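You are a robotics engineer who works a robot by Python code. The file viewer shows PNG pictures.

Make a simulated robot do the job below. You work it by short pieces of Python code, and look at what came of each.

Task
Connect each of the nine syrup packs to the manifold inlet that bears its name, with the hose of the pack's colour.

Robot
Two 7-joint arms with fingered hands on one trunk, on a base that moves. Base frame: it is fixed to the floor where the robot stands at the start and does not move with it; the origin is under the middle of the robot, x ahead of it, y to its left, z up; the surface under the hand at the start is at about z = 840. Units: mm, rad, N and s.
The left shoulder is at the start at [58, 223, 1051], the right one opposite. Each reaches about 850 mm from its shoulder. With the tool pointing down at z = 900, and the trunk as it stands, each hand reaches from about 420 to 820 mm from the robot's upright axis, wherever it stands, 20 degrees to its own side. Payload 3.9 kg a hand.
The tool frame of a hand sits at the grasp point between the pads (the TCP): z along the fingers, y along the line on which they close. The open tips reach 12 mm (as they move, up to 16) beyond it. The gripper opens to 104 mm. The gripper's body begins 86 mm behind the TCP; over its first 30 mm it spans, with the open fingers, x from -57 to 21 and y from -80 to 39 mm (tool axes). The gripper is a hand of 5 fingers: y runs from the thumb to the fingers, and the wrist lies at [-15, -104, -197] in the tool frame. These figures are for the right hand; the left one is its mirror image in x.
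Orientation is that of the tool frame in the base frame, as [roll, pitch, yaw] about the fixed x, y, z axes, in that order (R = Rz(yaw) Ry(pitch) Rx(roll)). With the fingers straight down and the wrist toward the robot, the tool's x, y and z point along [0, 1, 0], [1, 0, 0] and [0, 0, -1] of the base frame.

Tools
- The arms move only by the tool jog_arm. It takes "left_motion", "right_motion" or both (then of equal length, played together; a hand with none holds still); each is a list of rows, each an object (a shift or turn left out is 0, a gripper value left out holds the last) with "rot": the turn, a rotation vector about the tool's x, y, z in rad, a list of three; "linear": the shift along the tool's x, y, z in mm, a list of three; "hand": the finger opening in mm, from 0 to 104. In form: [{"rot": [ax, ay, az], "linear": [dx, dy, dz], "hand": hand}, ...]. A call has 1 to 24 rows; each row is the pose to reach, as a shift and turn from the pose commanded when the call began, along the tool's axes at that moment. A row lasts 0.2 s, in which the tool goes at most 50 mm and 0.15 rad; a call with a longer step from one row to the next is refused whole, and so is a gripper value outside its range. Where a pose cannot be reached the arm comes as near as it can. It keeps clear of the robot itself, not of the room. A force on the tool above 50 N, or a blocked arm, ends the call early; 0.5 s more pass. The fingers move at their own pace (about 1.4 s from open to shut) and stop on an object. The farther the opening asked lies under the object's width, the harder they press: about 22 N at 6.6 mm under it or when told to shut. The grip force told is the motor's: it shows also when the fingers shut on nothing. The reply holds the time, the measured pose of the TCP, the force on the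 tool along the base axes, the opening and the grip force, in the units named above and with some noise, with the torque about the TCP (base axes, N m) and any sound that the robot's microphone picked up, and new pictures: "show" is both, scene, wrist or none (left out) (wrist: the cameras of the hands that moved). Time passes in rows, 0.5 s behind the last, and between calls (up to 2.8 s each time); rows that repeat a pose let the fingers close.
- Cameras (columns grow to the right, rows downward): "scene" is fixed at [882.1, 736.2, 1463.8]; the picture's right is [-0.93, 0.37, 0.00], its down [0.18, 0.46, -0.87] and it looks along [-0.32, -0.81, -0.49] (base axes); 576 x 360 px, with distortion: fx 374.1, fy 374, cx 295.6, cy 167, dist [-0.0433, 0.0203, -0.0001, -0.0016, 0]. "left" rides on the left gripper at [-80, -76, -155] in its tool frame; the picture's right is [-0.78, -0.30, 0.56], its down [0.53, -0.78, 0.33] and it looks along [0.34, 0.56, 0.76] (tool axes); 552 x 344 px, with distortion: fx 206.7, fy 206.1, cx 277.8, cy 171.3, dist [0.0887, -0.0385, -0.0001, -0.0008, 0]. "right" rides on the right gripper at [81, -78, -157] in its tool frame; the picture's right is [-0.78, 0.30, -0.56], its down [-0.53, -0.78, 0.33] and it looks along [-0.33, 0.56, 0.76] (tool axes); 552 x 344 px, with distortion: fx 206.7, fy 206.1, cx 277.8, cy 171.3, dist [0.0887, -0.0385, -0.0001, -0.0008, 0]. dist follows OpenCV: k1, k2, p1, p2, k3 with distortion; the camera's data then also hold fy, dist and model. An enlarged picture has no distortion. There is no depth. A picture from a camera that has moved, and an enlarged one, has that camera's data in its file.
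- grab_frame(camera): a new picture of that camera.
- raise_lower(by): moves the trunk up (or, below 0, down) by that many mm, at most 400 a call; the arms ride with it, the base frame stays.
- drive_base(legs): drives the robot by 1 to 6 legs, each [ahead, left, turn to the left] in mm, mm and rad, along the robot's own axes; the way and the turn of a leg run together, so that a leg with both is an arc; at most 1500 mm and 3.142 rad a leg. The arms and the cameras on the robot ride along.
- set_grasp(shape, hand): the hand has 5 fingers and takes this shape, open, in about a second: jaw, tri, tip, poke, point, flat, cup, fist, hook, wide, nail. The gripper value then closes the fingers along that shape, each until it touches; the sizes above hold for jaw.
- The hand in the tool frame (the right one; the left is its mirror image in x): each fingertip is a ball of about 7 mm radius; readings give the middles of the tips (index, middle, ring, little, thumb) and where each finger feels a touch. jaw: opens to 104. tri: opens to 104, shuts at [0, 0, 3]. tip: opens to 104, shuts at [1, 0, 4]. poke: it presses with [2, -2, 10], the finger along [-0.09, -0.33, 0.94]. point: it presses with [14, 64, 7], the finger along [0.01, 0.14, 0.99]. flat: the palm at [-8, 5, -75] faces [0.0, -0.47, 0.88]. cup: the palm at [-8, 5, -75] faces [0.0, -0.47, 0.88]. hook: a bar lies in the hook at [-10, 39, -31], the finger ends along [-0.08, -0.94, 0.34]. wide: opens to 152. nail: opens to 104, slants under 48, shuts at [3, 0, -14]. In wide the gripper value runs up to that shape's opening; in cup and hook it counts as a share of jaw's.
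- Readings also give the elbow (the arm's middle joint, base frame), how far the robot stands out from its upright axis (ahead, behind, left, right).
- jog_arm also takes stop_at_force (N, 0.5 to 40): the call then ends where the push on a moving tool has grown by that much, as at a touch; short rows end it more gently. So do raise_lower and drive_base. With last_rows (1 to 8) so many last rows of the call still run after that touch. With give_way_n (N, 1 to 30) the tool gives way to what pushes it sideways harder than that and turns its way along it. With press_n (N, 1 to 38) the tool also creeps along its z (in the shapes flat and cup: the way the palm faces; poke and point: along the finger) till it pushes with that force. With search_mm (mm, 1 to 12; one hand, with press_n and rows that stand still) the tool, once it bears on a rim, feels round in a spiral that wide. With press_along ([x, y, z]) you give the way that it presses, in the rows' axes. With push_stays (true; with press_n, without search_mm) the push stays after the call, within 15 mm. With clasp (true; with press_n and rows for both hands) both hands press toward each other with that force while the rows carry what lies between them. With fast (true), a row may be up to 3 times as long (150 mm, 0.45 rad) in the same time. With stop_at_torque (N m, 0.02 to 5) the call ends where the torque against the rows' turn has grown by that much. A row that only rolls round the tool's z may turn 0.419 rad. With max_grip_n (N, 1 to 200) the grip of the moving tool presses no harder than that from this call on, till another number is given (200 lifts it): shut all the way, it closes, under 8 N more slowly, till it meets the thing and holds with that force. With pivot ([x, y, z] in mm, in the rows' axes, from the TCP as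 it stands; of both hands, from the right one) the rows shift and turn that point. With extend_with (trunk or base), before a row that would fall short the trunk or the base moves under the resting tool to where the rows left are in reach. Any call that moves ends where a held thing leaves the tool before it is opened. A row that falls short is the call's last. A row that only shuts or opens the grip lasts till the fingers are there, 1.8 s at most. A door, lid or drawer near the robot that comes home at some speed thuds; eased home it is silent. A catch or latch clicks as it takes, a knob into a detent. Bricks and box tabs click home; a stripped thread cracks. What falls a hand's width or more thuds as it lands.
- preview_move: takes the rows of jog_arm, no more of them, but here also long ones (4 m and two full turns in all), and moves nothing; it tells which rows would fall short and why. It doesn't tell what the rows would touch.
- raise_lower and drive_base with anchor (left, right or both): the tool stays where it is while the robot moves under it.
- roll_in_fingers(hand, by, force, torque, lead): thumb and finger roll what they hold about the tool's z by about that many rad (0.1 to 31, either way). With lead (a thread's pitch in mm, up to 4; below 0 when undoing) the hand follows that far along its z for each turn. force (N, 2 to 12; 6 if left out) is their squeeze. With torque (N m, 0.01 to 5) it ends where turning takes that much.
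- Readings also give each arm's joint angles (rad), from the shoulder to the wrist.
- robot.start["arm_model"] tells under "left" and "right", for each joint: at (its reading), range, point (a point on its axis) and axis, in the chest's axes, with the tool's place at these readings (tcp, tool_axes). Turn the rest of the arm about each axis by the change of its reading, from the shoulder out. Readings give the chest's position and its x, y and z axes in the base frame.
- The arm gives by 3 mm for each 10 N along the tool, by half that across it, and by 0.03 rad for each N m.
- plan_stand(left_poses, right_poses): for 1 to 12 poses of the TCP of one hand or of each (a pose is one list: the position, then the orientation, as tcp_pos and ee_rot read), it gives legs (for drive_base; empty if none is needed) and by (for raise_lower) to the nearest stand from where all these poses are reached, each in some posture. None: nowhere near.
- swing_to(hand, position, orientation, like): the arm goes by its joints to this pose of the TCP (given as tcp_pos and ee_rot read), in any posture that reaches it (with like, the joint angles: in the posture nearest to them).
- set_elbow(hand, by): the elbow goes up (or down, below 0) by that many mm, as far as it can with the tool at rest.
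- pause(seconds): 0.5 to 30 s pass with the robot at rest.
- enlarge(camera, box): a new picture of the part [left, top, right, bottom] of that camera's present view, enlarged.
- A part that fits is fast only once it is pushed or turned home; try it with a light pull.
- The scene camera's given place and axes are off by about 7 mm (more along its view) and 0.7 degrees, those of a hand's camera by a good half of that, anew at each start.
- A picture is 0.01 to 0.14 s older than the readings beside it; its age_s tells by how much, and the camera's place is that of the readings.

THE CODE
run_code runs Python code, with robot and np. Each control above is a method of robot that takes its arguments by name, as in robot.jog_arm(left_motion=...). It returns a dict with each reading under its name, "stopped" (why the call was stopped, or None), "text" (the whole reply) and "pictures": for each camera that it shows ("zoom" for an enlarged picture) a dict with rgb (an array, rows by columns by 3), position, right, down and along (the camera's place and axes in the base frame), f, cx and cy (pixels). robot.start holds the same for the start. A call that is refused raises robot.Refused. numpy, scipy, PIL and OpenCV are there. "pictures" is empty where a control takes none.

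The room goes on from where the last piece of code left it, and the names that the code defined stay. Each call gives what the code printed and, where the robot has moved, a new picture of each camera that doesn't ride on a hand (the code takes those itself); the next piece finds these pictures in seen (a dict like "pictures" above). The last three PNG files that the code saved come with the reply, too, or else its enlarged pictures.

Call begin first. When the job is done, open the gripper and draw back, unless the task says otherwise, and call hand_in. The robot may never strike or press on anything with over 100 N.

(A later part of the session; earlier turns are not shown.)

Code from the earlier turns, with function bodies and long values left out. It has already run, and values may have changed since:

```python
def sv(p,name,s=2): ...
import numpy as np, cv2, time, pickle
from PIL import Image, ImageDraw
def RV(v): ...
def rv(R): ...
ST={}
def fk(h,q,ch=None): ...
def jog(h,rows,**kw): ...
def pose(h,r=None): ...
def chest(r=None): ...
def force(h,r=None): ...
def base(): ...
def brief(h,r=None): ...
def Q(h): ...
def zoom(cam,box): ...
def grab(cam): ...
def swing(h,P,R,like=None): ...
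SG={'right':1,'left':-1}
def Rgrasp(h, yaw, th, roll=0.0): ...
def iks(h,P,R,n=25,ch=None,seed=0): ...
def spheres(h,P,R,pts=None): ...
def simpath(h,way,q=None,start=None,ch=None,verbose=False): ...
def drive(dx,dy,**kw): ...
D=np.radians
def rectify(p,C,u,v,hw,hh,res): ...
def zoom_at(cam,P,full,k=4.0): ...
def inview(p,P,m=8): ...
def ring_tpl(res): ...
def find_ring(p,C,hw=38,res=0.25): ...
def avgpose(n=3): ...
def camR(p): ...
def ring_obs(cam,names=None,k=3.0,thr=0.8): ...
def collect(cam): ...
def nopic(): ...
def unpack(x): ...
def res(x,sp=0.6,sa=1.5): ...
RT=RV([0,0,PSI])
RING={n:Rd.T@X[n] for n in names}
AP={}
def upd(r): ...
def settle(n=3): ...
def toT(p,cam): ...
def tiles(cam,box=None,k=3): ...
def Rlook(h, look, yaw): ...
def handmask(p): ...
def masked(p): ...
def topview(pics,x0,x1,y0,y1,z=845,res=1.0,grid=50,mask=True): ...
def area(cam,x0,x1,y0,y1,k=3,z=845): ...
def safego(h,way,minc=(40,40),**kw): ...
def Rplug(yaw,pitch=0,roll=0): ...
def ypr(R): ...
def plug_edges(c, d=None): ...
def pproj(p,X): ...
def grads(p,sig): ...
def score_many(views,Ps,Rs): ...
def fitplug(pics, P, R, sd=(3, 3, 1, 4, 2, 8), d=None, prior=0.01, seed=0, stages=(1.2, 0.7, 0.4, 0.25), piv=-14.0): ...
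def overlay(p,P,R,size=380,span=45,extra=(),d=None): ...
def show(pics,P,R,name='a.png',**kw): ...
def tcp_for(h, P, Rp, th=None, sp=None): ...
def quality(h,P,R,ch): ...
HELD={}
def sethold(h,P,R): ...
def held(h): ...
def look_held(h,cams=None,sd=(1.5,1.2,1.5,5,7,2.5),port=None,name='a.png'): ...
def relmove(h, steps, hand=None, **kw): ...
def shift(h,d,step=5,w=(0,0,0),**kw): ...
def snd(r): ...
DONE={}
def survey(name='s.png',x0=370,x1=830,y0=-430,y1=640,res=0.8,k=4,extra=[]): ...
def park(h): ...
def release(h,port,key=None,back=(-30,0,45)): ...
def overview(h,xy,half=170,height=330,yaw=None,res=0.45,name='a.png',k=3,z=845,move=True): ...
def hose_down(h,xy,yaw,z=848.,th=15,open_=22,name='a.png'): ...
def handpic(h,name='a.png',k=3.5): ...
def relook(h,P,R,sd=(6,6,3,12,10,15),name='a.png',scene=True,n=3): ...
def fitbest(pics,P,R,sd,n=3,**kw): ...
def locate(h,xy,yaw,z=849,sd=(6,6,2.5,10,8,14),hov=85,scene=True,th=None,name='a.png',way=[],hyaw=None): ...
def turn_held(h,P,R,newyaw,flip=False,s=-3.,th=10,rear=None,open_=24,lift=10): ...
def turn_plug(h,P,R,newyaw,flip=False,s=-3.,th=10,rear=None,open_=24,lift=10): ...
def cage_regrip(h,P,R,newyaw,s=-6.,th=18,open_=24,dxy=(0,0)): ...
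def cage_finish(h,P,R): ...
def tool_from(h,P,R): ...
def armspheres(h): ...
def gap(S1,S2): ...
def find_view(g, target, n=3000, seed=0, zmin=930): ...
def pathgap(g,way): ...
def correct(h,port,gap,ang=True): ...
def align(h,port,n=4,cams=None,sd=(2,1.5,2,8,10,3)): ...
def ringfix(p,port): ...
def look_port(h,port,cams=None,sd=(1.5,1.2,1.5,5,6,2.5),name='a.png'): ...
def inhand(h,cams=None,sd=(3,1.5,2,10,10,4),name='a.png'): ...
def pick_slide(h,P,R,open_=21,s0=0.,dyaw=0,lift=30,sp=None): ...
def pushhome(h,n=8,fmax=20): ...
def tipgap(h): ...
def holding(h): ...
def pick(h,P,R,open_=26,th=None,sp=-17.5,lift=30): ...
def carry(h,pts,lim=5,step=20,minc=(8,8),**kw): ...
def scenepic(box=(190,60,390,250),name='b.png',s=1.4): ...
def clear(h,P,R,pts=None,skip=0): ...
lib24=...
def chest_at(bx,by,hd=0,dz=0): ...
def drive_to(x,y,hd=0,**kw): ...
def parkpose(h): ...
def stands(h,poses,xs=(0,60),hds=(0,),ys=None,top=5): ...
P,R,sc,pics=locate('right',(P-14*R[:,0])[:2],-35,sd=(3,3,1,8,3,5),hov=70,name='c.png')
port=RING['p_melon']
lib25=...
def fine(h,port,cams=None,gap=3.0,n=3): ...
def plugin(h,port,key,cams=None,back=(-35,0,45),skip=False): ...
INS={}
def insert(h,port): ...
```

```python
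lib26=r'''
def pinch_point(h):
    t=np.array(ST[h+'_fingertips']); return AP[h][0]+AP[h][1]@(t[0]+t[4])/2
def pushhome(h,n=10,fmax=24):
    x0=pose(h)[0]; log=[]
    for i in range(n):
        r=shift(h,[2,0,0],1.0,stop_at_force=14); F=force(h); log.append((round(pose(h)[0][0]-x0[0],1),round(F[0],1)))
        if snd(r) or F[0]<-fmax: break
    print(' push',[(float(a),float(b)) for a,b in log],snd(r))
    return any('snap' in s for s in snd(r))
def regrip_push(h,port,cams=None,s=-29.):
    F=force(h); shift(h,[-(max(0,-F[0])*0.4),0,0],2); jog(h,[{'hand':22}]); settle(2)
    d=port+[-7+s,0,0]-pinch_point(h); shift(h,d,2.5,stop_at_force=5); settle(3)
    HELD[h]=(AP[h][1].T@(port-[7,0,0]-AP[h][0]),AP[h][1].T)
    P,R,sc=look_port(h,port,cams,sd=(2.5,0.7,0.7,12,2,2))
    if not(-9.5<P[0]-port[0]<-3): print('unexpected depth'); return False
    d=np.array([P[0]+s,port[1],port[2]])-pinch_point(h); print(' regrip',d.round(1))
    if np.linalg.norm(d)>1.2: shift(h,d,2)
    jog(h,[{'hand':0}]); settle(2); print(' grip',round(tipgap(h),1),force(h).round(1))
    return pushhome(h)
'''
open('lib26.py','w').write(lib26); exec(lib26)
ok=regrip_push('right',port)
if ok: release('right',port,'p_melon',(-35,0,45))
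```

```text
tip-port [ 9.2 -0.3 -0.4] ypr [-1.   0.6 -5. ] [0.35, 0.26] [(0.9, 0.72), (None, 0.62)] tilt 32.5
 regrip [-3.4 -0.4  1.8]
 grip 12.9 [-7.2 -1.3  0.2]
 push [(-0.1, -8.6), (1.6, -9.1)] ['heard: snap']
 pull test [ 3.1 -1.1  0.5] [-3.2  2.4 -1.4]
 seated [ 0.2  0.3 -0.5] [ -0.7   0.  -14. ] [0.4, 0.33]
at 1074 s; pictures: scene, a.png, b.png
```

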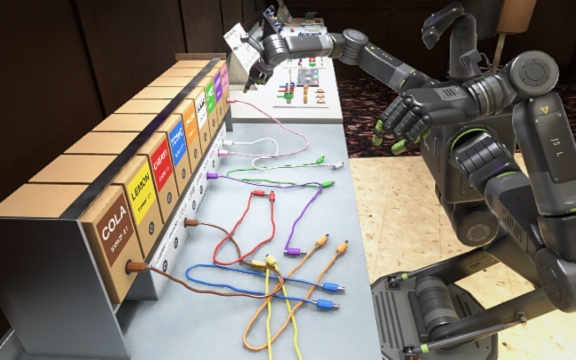

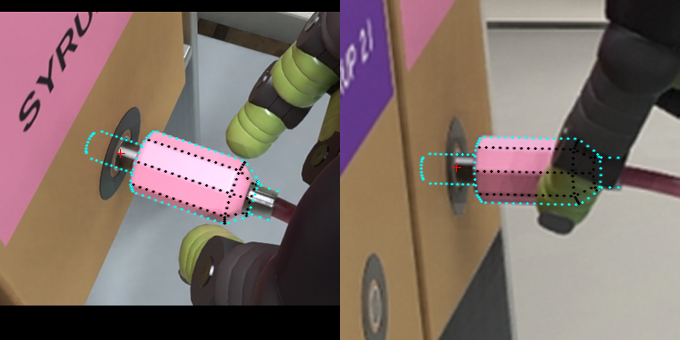

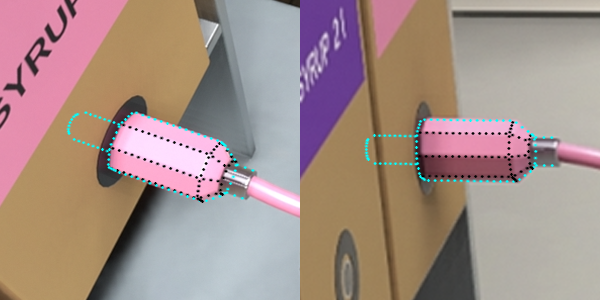

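```python
shift('right',[-60,0,60],20); park('right'); drive_to(60,170)
vA=overview('left',[610,470],205,400,res=0.55,yaw=65)
```

```text
base [ 55.98 170.92  -0.01]
at 1084 s; pictures: scene, a.png
```

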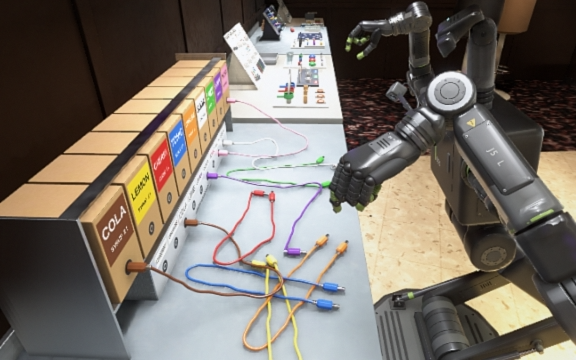

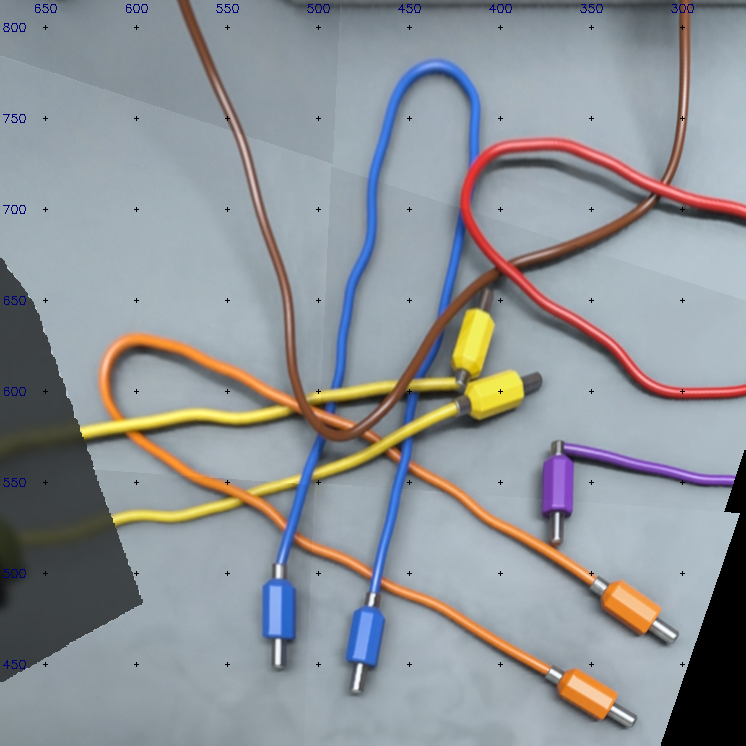

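```python
_=hose_down('left',[752,460.5],-20,z=847.3,th=28,open_=20)
```

```text
down [-0.9  1.2  2. ] [0.5 0.  2.1]
at 1091 s; pictures: scene, a.png
```

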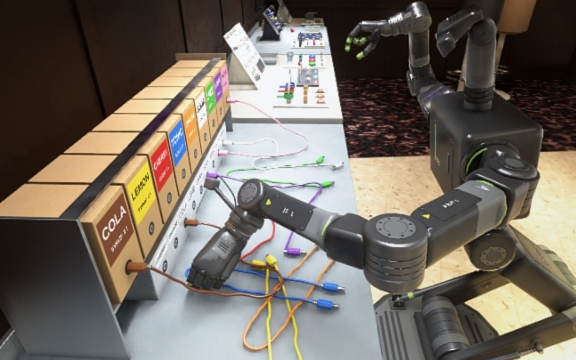

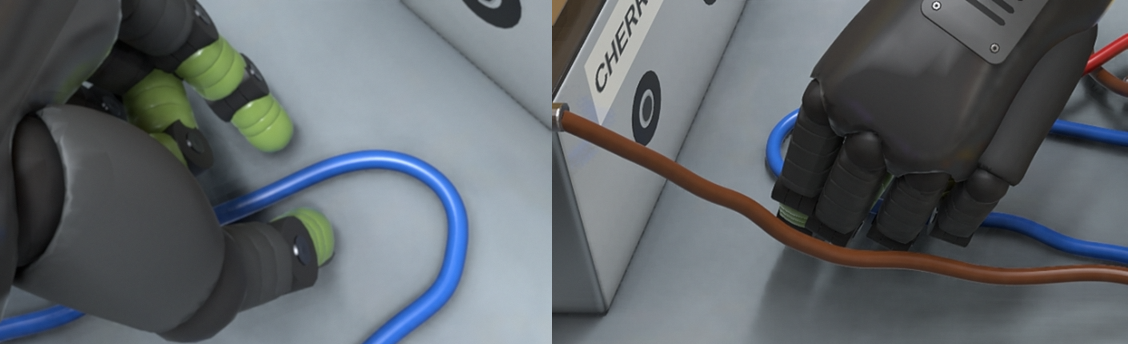

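```python
jog('left',[{'hand':0}]); settle(1); print(ST.get('left_touch'),tipgap('left'))
Rb=Rgrasp('left',D(-20),D(28)); Rb2=Rgrasp('left',D(-30),D(35))
r=safego('left',[([752,458,900],Rb),([745,450,1000],Rb)],minc=(-3,5),step=12,stop_at_force=4); brief('left'); scenepic((150,170,370,360),'a.png',1.1)
if not r['bad']: r=safego('left',[([740,440,1110],Rb2)],minc=(0,5),step=12,stop_at_force=4); brief('left'); scenepic((150,170,370,360),'b.png',1.1)
```

```text
[None, None, None, None, [5.4, -19.8, 12.1]] 6.3095166217389425
left t 1098.9 pos [744.5 448.5 999.3] F [-0.6 -0.3  0. ] w 0.1 g 22.2 q [1.96, 0.67, -1.59, 1.41, 0.96, -1.57, 2.09] stop: None
left t 1103.8 pos [ 740.5  439.4 1109.1] F [ 0.1  0.  -0.1] w 0.1 g 22.3 q [2.1, 0.72, -1.48, 1.41, 1.03, -1.51, 1.88] stop: None
at 1104 s; pictures: scene, a.png, b.png
```

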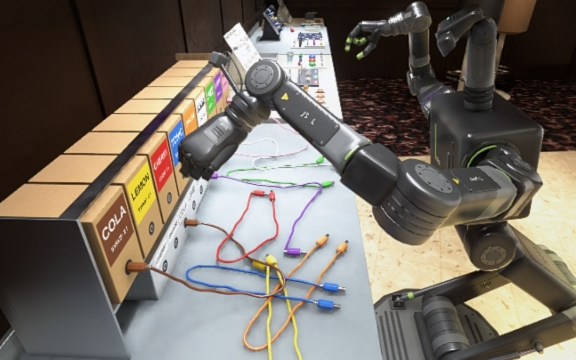

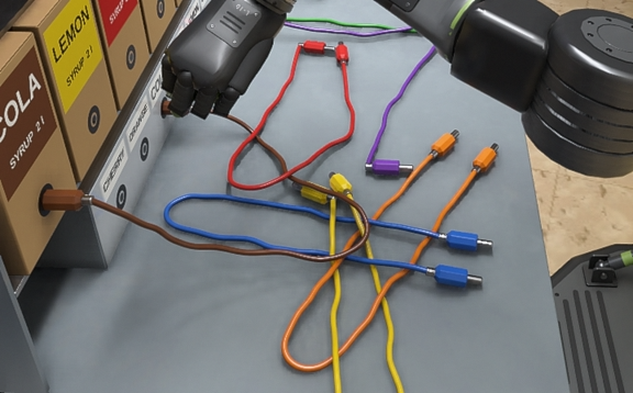

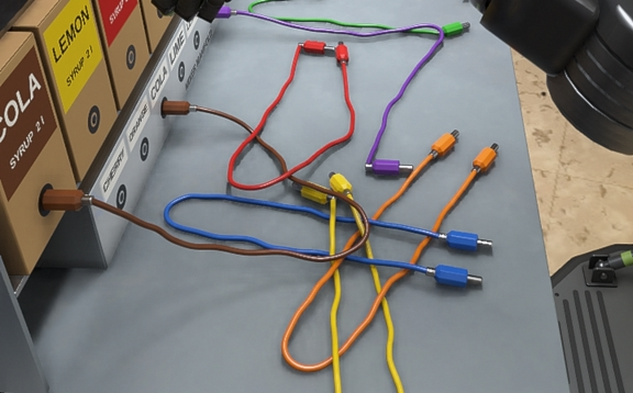

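```python
_=hose_down('left',[728,467],-22,z=847.0,th=6,open_=18)
R0_=AP['left'][1]; dn=(R0_.T@[0,0,-1]).tolist()
r=jog('left',[{},{},{},{}],press_n=4,press_along=dn); brief('left')
r=jog('left',[{'hand':0}]+[{}]*4,press_n=4,press_along=dn); brief('left'); print(ST.get('left_touch'),tipgap('left'))
r=shift('left',[0,0,25],5,stop_at_force=5); print(ST.get('left_touch'),tipgap('left')); settle(1); _=handpic('left')
```

```text
down [0.1 0.2 1.2] [ 1.3 -0.2  2.5]
left t 1109.5 pos [727.6 466.9 851.6] F [-0.6  0.2  4.1] w 18.4 g 0.0 q [1.79, 0.58, -1.7, 1.23, 1.0, -1.58, 1.9] stop: None
left t 1111.1 pos [727.9 467.7 854.4] F [-0.6 -0.7  6.2] w 0.0 g 22.1 q [1.79, 0.58, -1.7, 1.23, 1.0, -1.58, 1.9] stop: None
[[-3.6, 17.8, 11.6], None, None, None, [6.0, -18.5, 11.4]] 7.7903786814249285
[[-3.6, 17.8, 11.6], None, None, None, [6.0, -18.5, 11.4]] 12.048236385463227
at 1114 s; pictures: scene, a.png
```

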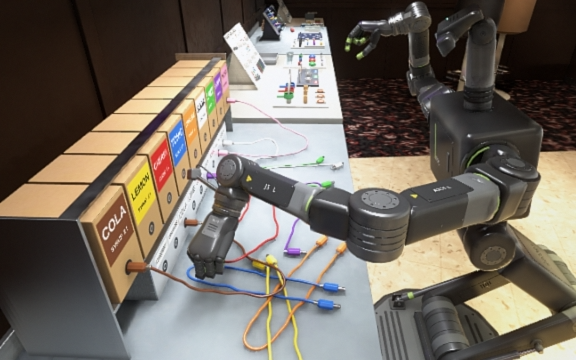

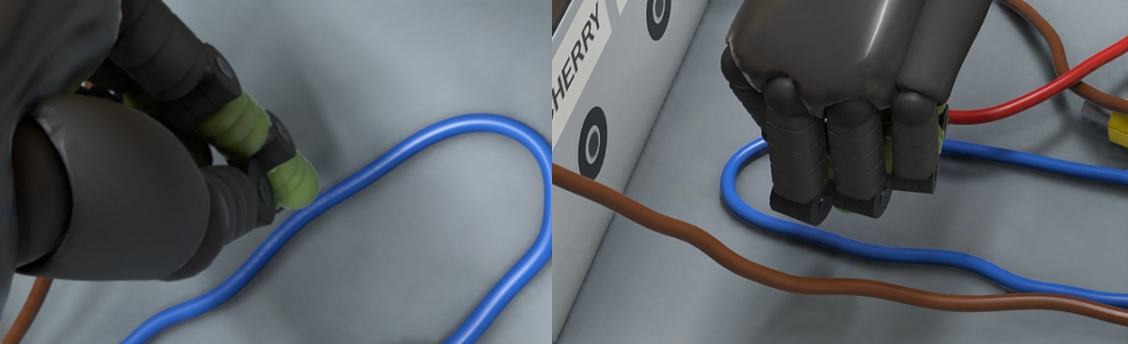

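```python
jog('left',[{'hand':22}]); shift('left',[-20,-10,170],20)
drive_to(40,300)
Rn=Rgrasp('left',D(-100),D(15)); safego('left',[([640,560,1050],Rgrasp('left',D(-70),D(15))),([625,640,940],Rn)],step=45,astep=0.14); settle(2)
pa=zoom_at('left',[625,590,848],grab('left'),3.5); pb=zoom_at('scene',[625,590,848],grab('scene'),6)
sv(np.hstack([topview([pa],580,660,540,630,z=z,res=0.25,grid=20,mask=False) for z in(843,853)]+[topview([pb],580,660,540,630,z=848,res=0.25,grid=20,mask=False)]),'a.png',1)
```

```text
base [ 43.33 297.73   0.  ]
at 1126 s; pictures: scene, a.png
```

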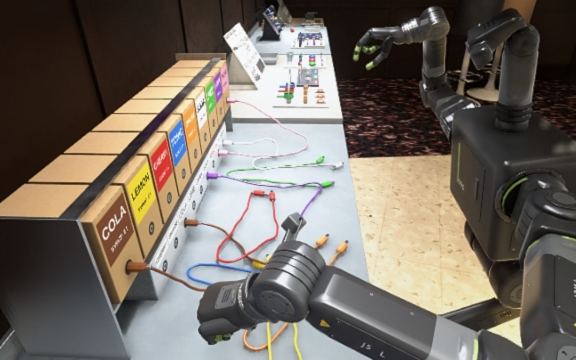

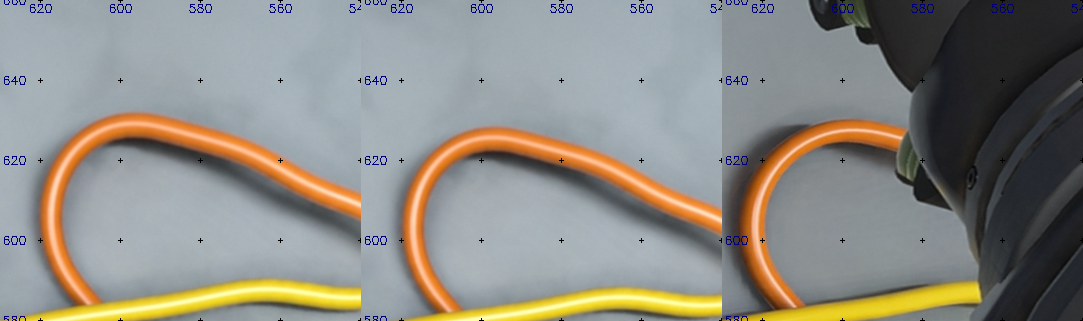

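```python
_=hose_down('left',[619,570],-110,z=847.3,th=15,open_=20)
jog('left',[{'hand':0}]); settle(1); print(ST.get('left_touch'),tipgap('left'))
r=shift('left',[0,0,40],6,stop_at_force=5); settle(1); _=handpic('left')
```

```text
down [-0.9 -0.3  1.6] [ 0.6 -0.1  3. ]
[None, None, None, None, [5.3, -11.6, 12.3]] 7.559100475585703
at 1136 s; pictures: scene, a.png
```

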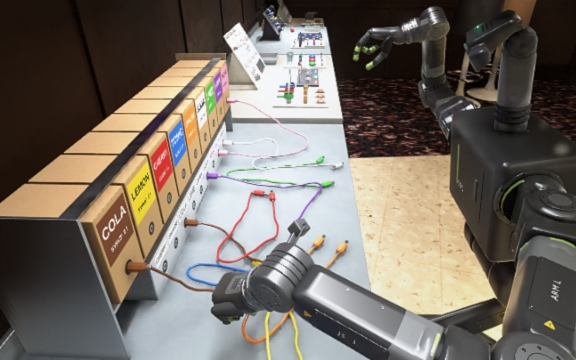

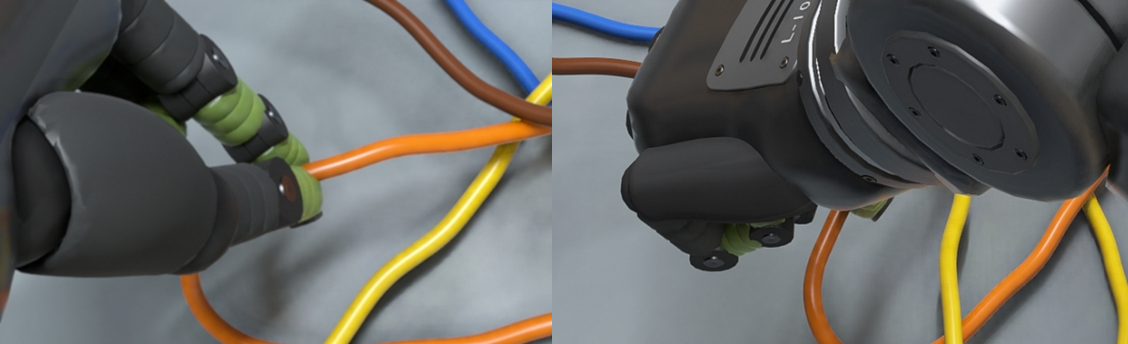

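```python
Rn=Rgrasp('left',D(-110),D(15))
r=safego('left',[([620,610,980],Rn),([620,630,1080],Rn)],step=12,stop_at_force=4); brief('left'); sv(grab('left'),'a.png',1.4)
```

```text
left t 1144.2 pos [ 619.3  629.1 1078.9] F [ 0.8 -1.   0. ] w 0.0 g 22.1 q [2.01, 0.99, -1.31, 1.26, 1.82, -1.44, 0.09] stop: None
at 1144 s; pictures: scene, a.png
```

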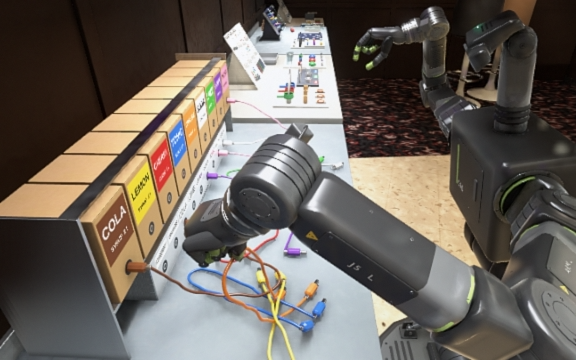

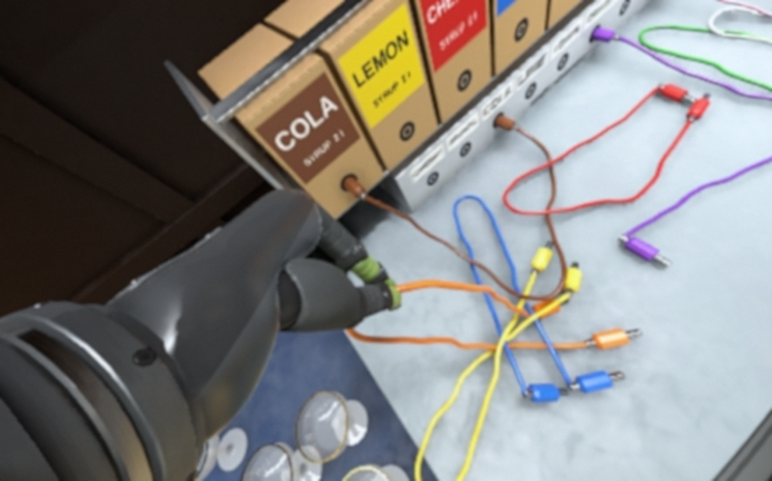

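```python
Rn=Rgrasp('left',D(-100),D(25))
r=safego('left',[([590,540,1170],Rn)],step=12,stop_at_force=4); brief('left'); a=grab('left')
r=safego('left',[([570,500,1260],Rn)],step=12,stop_at_force=4); brief('left'); b=grab('left'); sv(np.hstack([a['rgb'],b['rgb']]),'a.png',1.2)
```

```text
left t 1150.3 pos [ 588.   539.9 1170.2] F [ 0.6  0.3 -1.2] w 0.0 g 9.8 q [2.14, 0.9, -1.25, 1.38, 1.81, -1.49, 0.58] stop: None
left t 1155.4 pos [ 572.6  499.6 1260.6] F [ 0.4 -0.1 -0.1] w 0.0 g 10.2 q [2.34, 0.71, -1.26, 1.17, 1.84, -1.62, 0.62] stop: None
at 1156 s; pictures: scene, a.png
```

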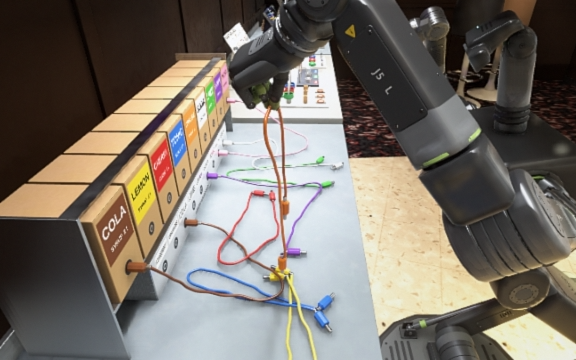

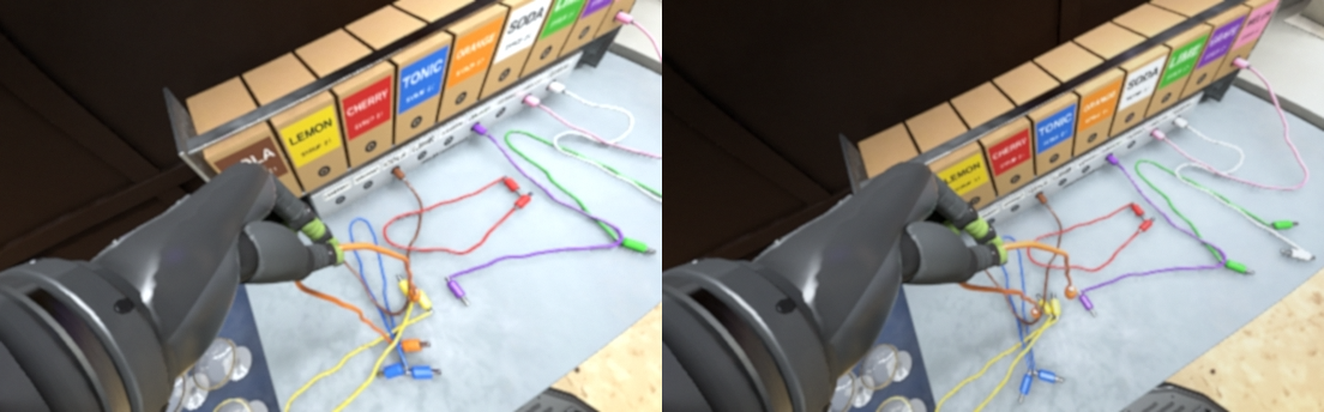

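```python
Rn=Rgrasp('left',D(-90),D(25))
w1=[([560,480,1300],Rn),([455,140,1290],Rn)]
w2=[([450,140,1245],Rn),([445,290,1190],Rn),([440,420,1070],Rn),([435,540,900],Rgrasp('left',D(-90),D(15)))]
print(simpath('left',w1+w2),pathgap('left',w1+w2))
r=safego('left',w1,step=10,stop_at_force=4); upd(robot.pause(seconds=3)); brief('left'); scenepic((230,100,400,260),'a.png',1.2)
```

```text
(array([ 1.578,  1.47 , -1.283,  2.46 ,  1.223, -1.134,  1.159]), 0.0, 0.05, array([ 47, 246])) 198
left t 1179.9 pos [ 453.   139.8 1290.7] F [-0.5  0.6 -0.8] w 0.0 g 9.9 q [2.59, -0.01, -1.31, 1.14, 1.75, -1.55, 1.47] stop: None
at 1180 s; pictures: scene, a.png
```

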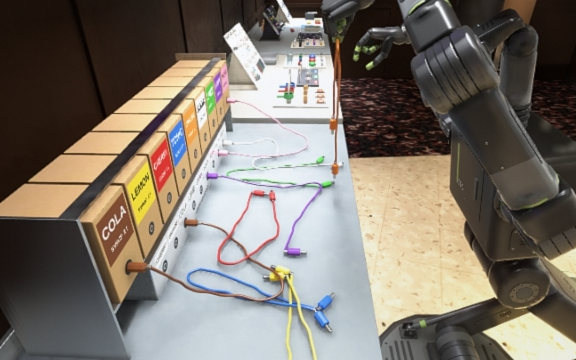

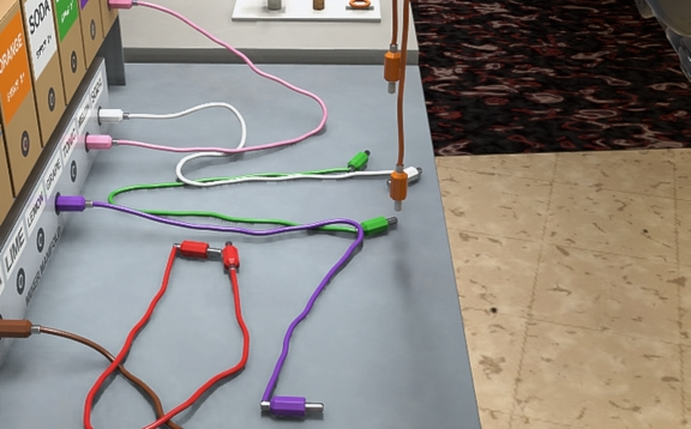

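```python
drive_to(0,280,anchor='left')
w2=[([455,110,1250],Rn),([455,115,1225],Rn),([455,270,1175],Rn),([450,390,1060],Rn),([440,485,905],Rgrasp('left',D(-90),D(15)))]
r=safego('left',w2,step=14,stop_at_force=4); brief('left'); shift('left',[0,0,-25],8,stop_at_force=3)
jog('left',[{'hand':30}]); upd(robot.pause(seconds=0.5)); shift('left',[0,0,100],15); park('left'); v=survey(res=0.9)
```

```text
base [ -0.95 282.64   0.  ] 
left t 1208.3 pos [438.9 483.3 903.8] F [ 0.4 -0.4 -0.8] w 0.0 g 10.1 q [1.92, 1.24, -1.68, 2.33, 1.16, -1.1, 1.3] stop: None
at 1216 s; pictures: scene, s.png
```

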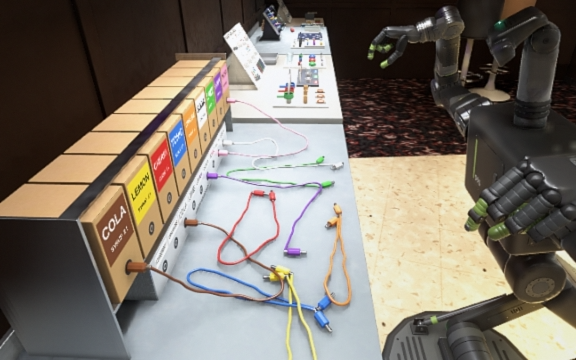

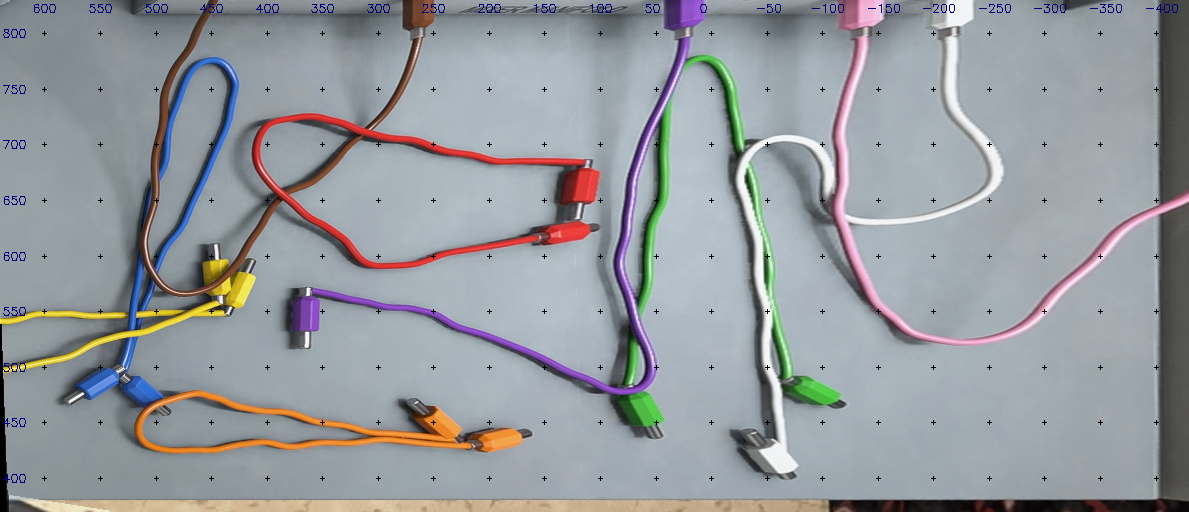

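```python
drive_to(20,350)
vA=overview('left',[570,580],190,380,res=0.52,yaw=80)
```

```text
base [ 18.06 349.21  -0.  ]
at 1220 s; pictures: scene, a.png
```

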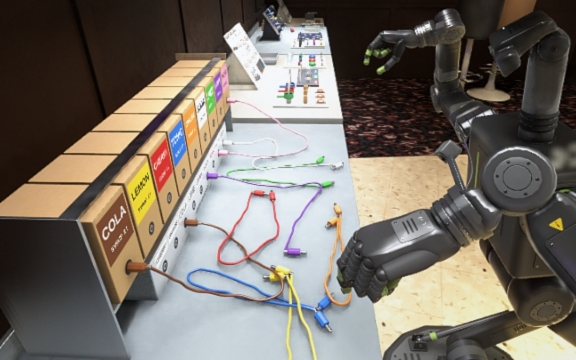

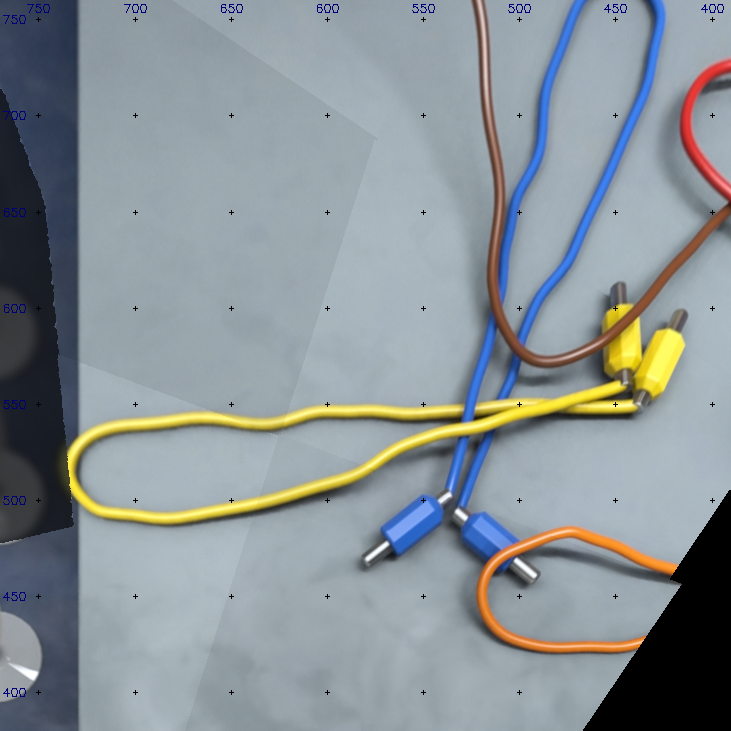

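```python
park('left'); drive_to(50,110)
P,R,sc,pics=locate('left',[620,132],-88)
```

```text
base [ 51.15 109.86   0.  ] 
plug [622.1 126.2 848. ] [-79.7  -1.4  -2.8] [0.42, 0.5]
at 1229 s; pictures: scene, a.png
```

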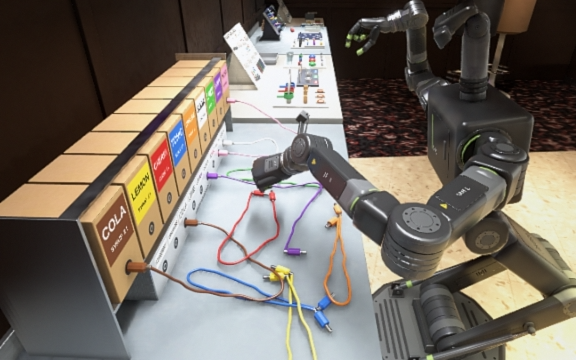

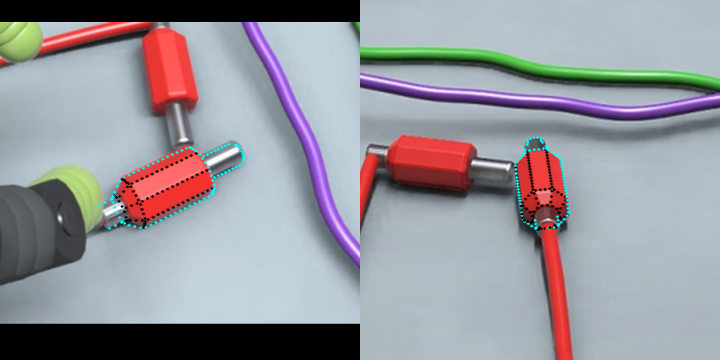

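```python
lib27=r'''
def plugin(h,port,key,cams=None,back=(-35,0,45),skip=False):
    Pe,Re=tool_from(h,port+[8,0,0],Rplug(0)); q,w,m,cl=simpath(h,[(Pe,Re)])
    if w>2 or q[3]<0.45: print('reach?',q,w); return False
    if not skip and not align(h,port,cams=cams): print('align failed'); return False
    for k in range(3):
        if k:
            shift(h,[-8,0,0],2)
        if not fine(h,port,cams): print('fine failed'); return False
        INS['dep']=0
        if insert(h,port): release(h,port,key,back); return True
        if INS['dep']>=2.2:
            if regrip_push(h,port,cams): release(h,port,key,back); return True
            break
    print('insert failed'); settle(1); look_port(h,port,cams); return False
def insert(h,port):
    P,R=held(h); gap=port[0]-(P+16*R[:,0])[0]; x0=AP[h][0].copy()
    r=shift(h,[gap+7,0,0],1.3,stop_at_force=5); settle(2); dep=AP[h][0][0]-x0[0]-gap; INS['dep']=dep
    print(' entered',round(dep,1),force(h).round(1),snd(r))
    if dep<2.2: return False
    for i in range(9):
        r=shift(h,[3 if i<3 else 2,0,0],1.0,stop_at_force=14); dep=pose(h)[0][0]-x0[0]-gap; F=force(h)
        if snd(r) or F[0]<-16 or dep>17: break
    print(' pushed',round(dep,1),F.round(1),snd(r))
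    return any('snap' in s for s in snd(r))
'''
open('lib27.py','w').write(lib27); exec(lib27)
port=RING['m_cherry']
if pick('left',P,R,open_=24) and carry('left',[(600,180,980,-70,10),(600,340,1020,-40,15),(700,440,950,0),(750,port[1],900,0),(789,port[1],port[2],0)],lim=4):
    ok=plugin('left',port,'m_cherry')
```

```text
down [0.5 1.9 1.8] [-0.6  0.6  2.6] None
 grip 23.6 8.9 22.7 [[-1.2, 8.9, 5.2], None, None, None, [-1.4, -8.5, 3.1]]
 lifted [ 0.4 -0.2 -1. ] 26.1
left t 1260.2 pos [768.8 455.9 884. ] F [ 0.6 -0.4  1.1] w 9.8 g 9.7 q [1.62, 0.65, -1.48, 1.28, 0.59, -1.54, 2.44] stop: None
 tip-port [-12.3   0.5  -0.2] ypr [ 3.5  0.1 -1.7] [0.34, 0.31] [(0.6, 0.96), (0.1, 0.89)] tilt 37.6
 tip-port [-7.1 -0.5  0.2] ypr [ 0.2 -1.6 -1.5] [0.32, 0.31] [(0.8, 0.95), (0.1, 0.88)] tilt 37.4
 tip-port [-6.9  0.6  1.2] ypr [ 1.1 -0.4 -3.6] [0.32, 0.32] [(0.8, 0.95), (0.1, 0.88)] tilt 37.4
 tip-port [-3.   0.4  0.9] ypr [ 1.1  1.6 -3.9] [0.33, 0.32] [(1.4, 0.85), (0.1, 0.8)] tilt 37.2
 tip-port [-3.7 -1.1 -0.3] ypr [ 1.   2.2 -2.8] [0.34, 0.33] [(0.6, 0.88), (0.1, 0.85)] tilt 37.3
 entered 7.2 [-0.6  0.8  0.6] []
 pushed 16.0 [-9.1  1.1  1.1] ['heard: snap']
 pull test [ 5.3 -0.3  0.2] [-3.2 -0.5 -1. ]
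 seated [-1.8 -1.  -1.1] [ 1.4  0.5 -3.4] [0.34, 0.39]
at 1300 s; pictures: scene, a.png, b.png
```

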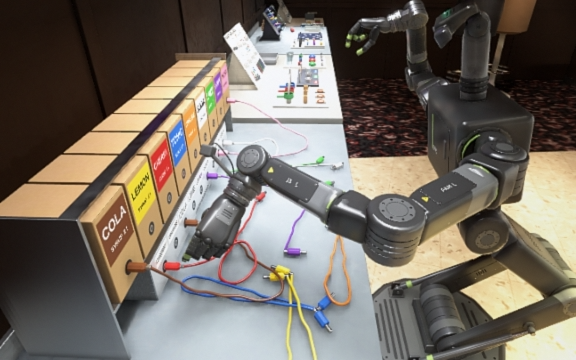

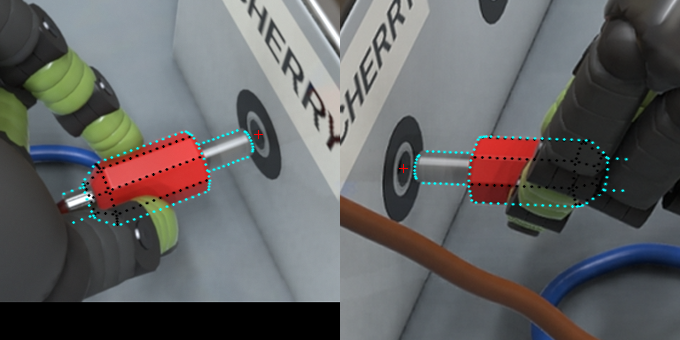

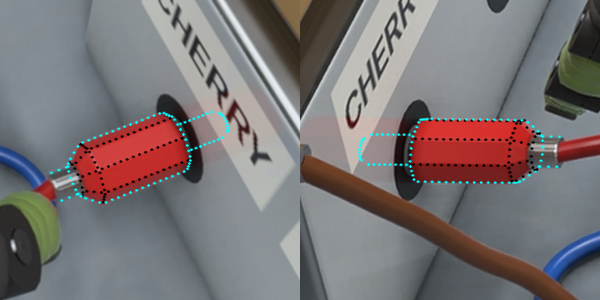

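```python
lib28=r'''
def seat_check(keys,cam='scene',name='a.png',k=None):
    f=grab(cam); ims=[]
    for key in keys:
        pt=RING[key]; p=zoom_at(cam,pt-[15,0,0],f,k or (8 if cam=='scene' else 5))
        P,R,sc=fitbest([p],pt,Rplug(0),(2.5,0.25,0.25,14,1,1),2); print(key,(P-pt).round(1),ypr(R).round(1),sc)
        ims.append(overlay(p,P,R,240,span=36))
    while len(ims)%5 and len(ims)>5: ims.append(ims[0]*0)
    Image.fromarray(np.vstack([np.hstack(ims[i:i+5]) for i in range(0,len(ims),5)])).save(name)
'''
open('lib28.py','w').write(lib28); exec(lib28)
shift('left',[-70,0,70],20); park('left'); seat_check(list(DONE)); v=survey(res=0.9)
```

```text
m_grape [ 1.7  0.2 -0. ] [ 0.6  0.4 -1.4] [0.38]
m_soda [1.2 0.1 0.1] [ 0.4  0.3 -0.5] [0.3]
m_cola [ 1.8  0.1 -0. ] [-0.1  0.5 -6.5] [0.37]
p_cola [2.8 0.1 0. ] [ 0.4 -0.1  2.3] [0.28]
m_melon [ 1.3  0.2 -0. ] [ 0.8 -0.3 -3.2] [0.34]
p_melon [ 1.2  0.2 -0.2] [  0.2   0.8 -14.3] [0.33]
m_cherry [ 2.   0.1 -0.1] [-0.  -0.2 -2.2] [0.35]
at 1305 s; pictures: scene, a.png, s.png
```

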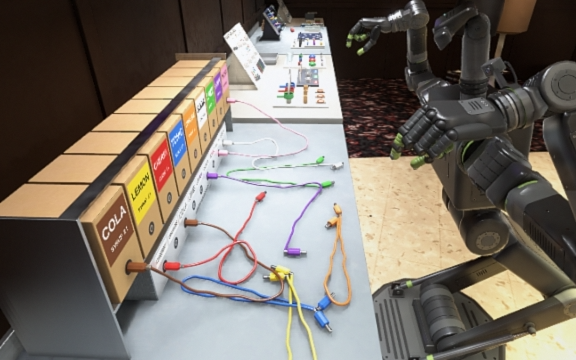

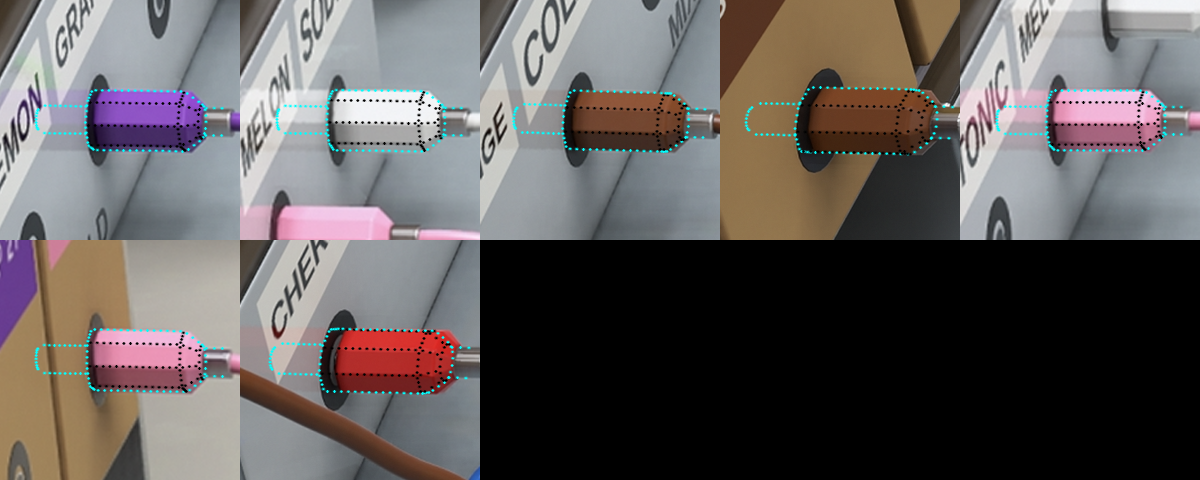

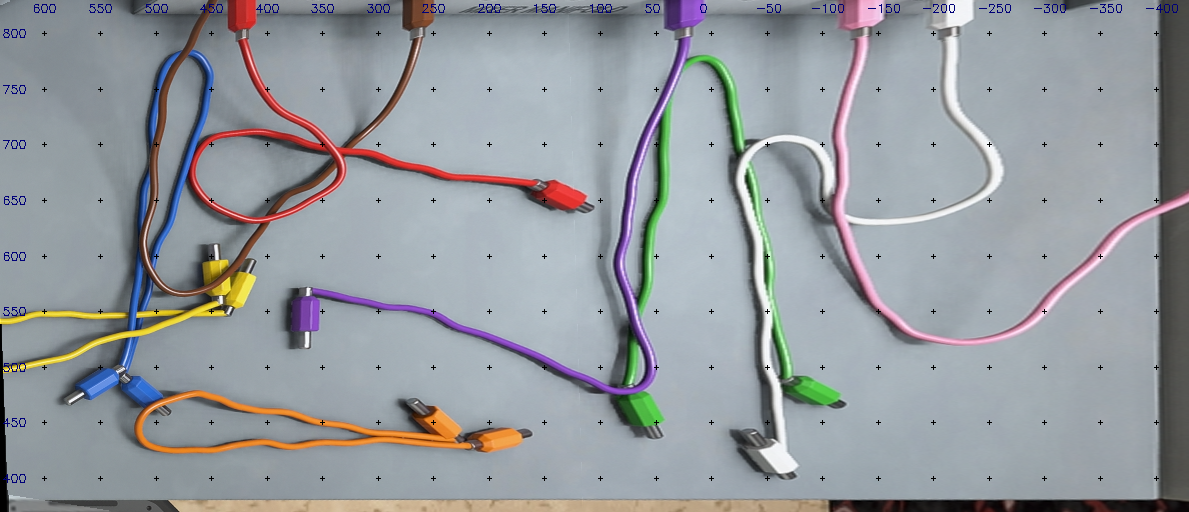

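```python
def seat_show(keys,cam='scene',name='a.png',size=400,k=10):
    f=grab(cam); ims=[]
    for key in keys:
        pt=RING[key]; p=zoom_at(cam,pt-[15,0,0],f,k); ims.append(overlay(p,pt+[0.5,0,0],Rplug(0),size,span=34))
    n=max(1,1250//size)
    while len(ims)%n and len(ims)>n: ims.append(ims[0]*0)
    Image.fromarray(np.vstack([np.hstack(ims[i:i+n]) for i in range(0,len(ims),n)])).save(name)
seat_show(['m_cherry','m_cola','p_cola'])
```

```text
at 1305 s; pictures: a.png
```

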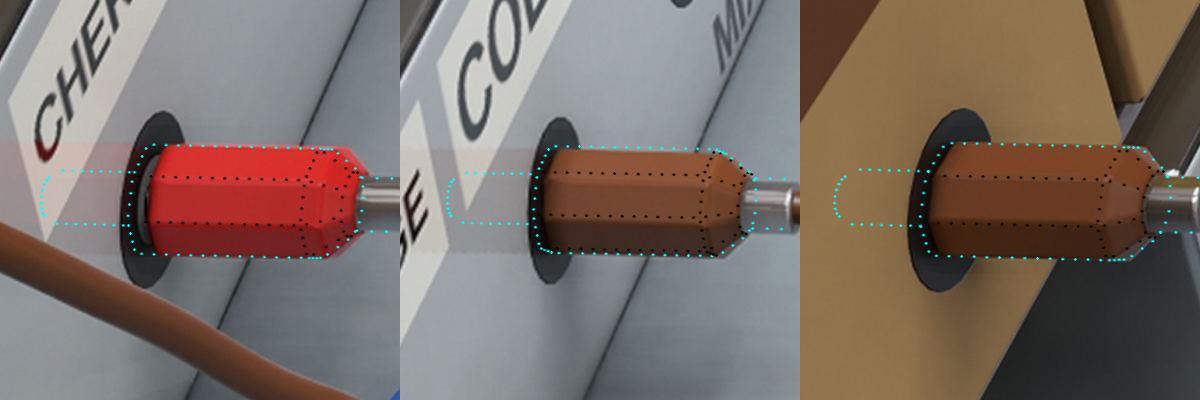

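```python
lib29=r'''
def bottom(h,F0=13,n=7):
    for i in range(n):
        r=upd(robot.pause(seconds=0.5)); F=RT.T@np.array(r[h+'_mean force'])
        if F[0]<-F0: break
        shift(h,[min(2.5,max(1.0,(F0+F[0])*0.4)),0,0],1.0)
    return F
def letgo(h,port,key,back):
    F=force(h); shift(h,[-max(0,-F[0]-3)*0.35,0,0],1.5); jog(h,[{'hand':28}]); upd(robot.pause(seconds=0.5))
    r=shift(h,back,10,stop_at_force=6)
    if r['stopped']: print(r['stopped'])
    settle(2); pics=[zoom_at(h,port-[15,0,0],grab(h),4),zoom_at('scene',port-[15,0,0],grab('scene'),9)]
    Image.fromarray(np.hstack([overlay(p,port+[0.5,0,0],Rplug(0),320,span=36) for p in pics])).save('b.png')
    if key: DONE[key]=True
def release(h,port,key=None,back=(-35,0,45)):
    x0=pose(h)[0]; F=force(h)
    shift(h,[-(max(0,-F[0])*0.45),0,0],1.5)
    for i in range(5):
        r=upd(robot.pause(seconds=0.5)); F=RT.T@np.array(r[h+'_mean force'])
        if F[0]>2.5: break
        shift(h,[-1.1,0,0],1.3)
    print(' pull test',F.round(1),(pose(h)[0]-x0).round(1))
    F=bottom(h,11); print(' seated with',F.round(1),(pose(h)[0]-x0).round(1))
    letgo(h,port,key,back)
def reseat(h,port,key=None,out=2.,back=(-35,0,45)):
    Pt,Rt=tcp_for(h,port-[out,0,0],Rplug(0),D(33),-30)
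    safego(h,[(Pt+[-50,0,90],Rt),(Pt+[-10,0,30],Rt)],minc=(20,10),step=40,astep=0.14,hand=24); settle(3)
    tp,tR=AP[h]; shift(h,Pt-tp,4,rv(Rt@tR.T),stop_at_force=4); settle(3); d=port-[out+30,0,0]-pinch_point(h); print(' off',d.round(1))
    if np.linalg.norm(d)>1.2: shift(h,d,2)
    jog(h,[{'hand':0}]); settle(1); x0=pose(h)[0]; print(' grip',round(tipgap(h),1),force(h).round(1))
    F=bottom(h,15); print(' seated with',F.round(1),(pose(h)[0]-x0).round(1)); letgo(h,port,key,back)
'''
open('lib29.py','w').write(lib29); exec(lib29)
reseat('left',RING['m_cherry'],'m_cherry')
```

```text
off [-1.6 -0.7  0.5]
 grip 9.9 [-4.9  2.1 -1. ]
 seated with [-16.5   1.4   0. ] [3.1 1.6 0.6]
at 1329 s; pictures: scene, b.png
```

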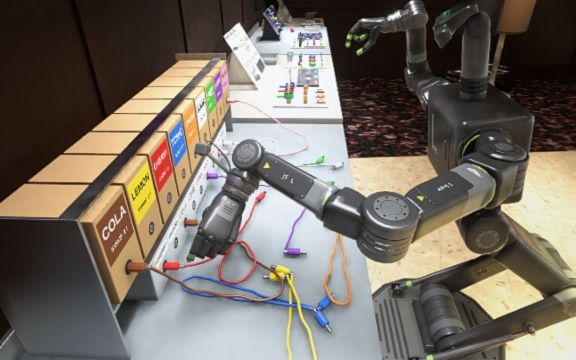

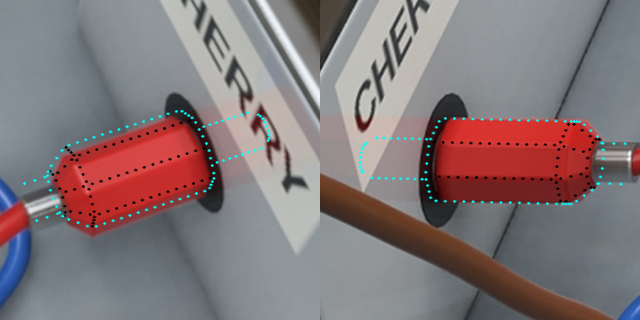

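```python
shift('left',[-70,0,70],20); park('left')
print(stands('left',[tcp_for('left',np.array([437,178,848.]),Rplug(D(-80)))],xs=(-60,0,50),ys=[-100,0,60,150]))
drive_to(-30,40)
P,R,sc,pics=locate('left',[435,193],-78)
```

```text
[(0.45, -60, -100, 0), (0.31, -60, 150, 0), (0.31, -60, 0, 0), (0.28, -60, 60, 0), (0.27, 0, -100, 0)]
 base [-27.58  36.68  -0.  ] 
plug [438.2 184.8 847.9] [-77.5  -0.9  -1.1] [0.44, 0.43]
at 1340 s; pictures: scene, a.png
```

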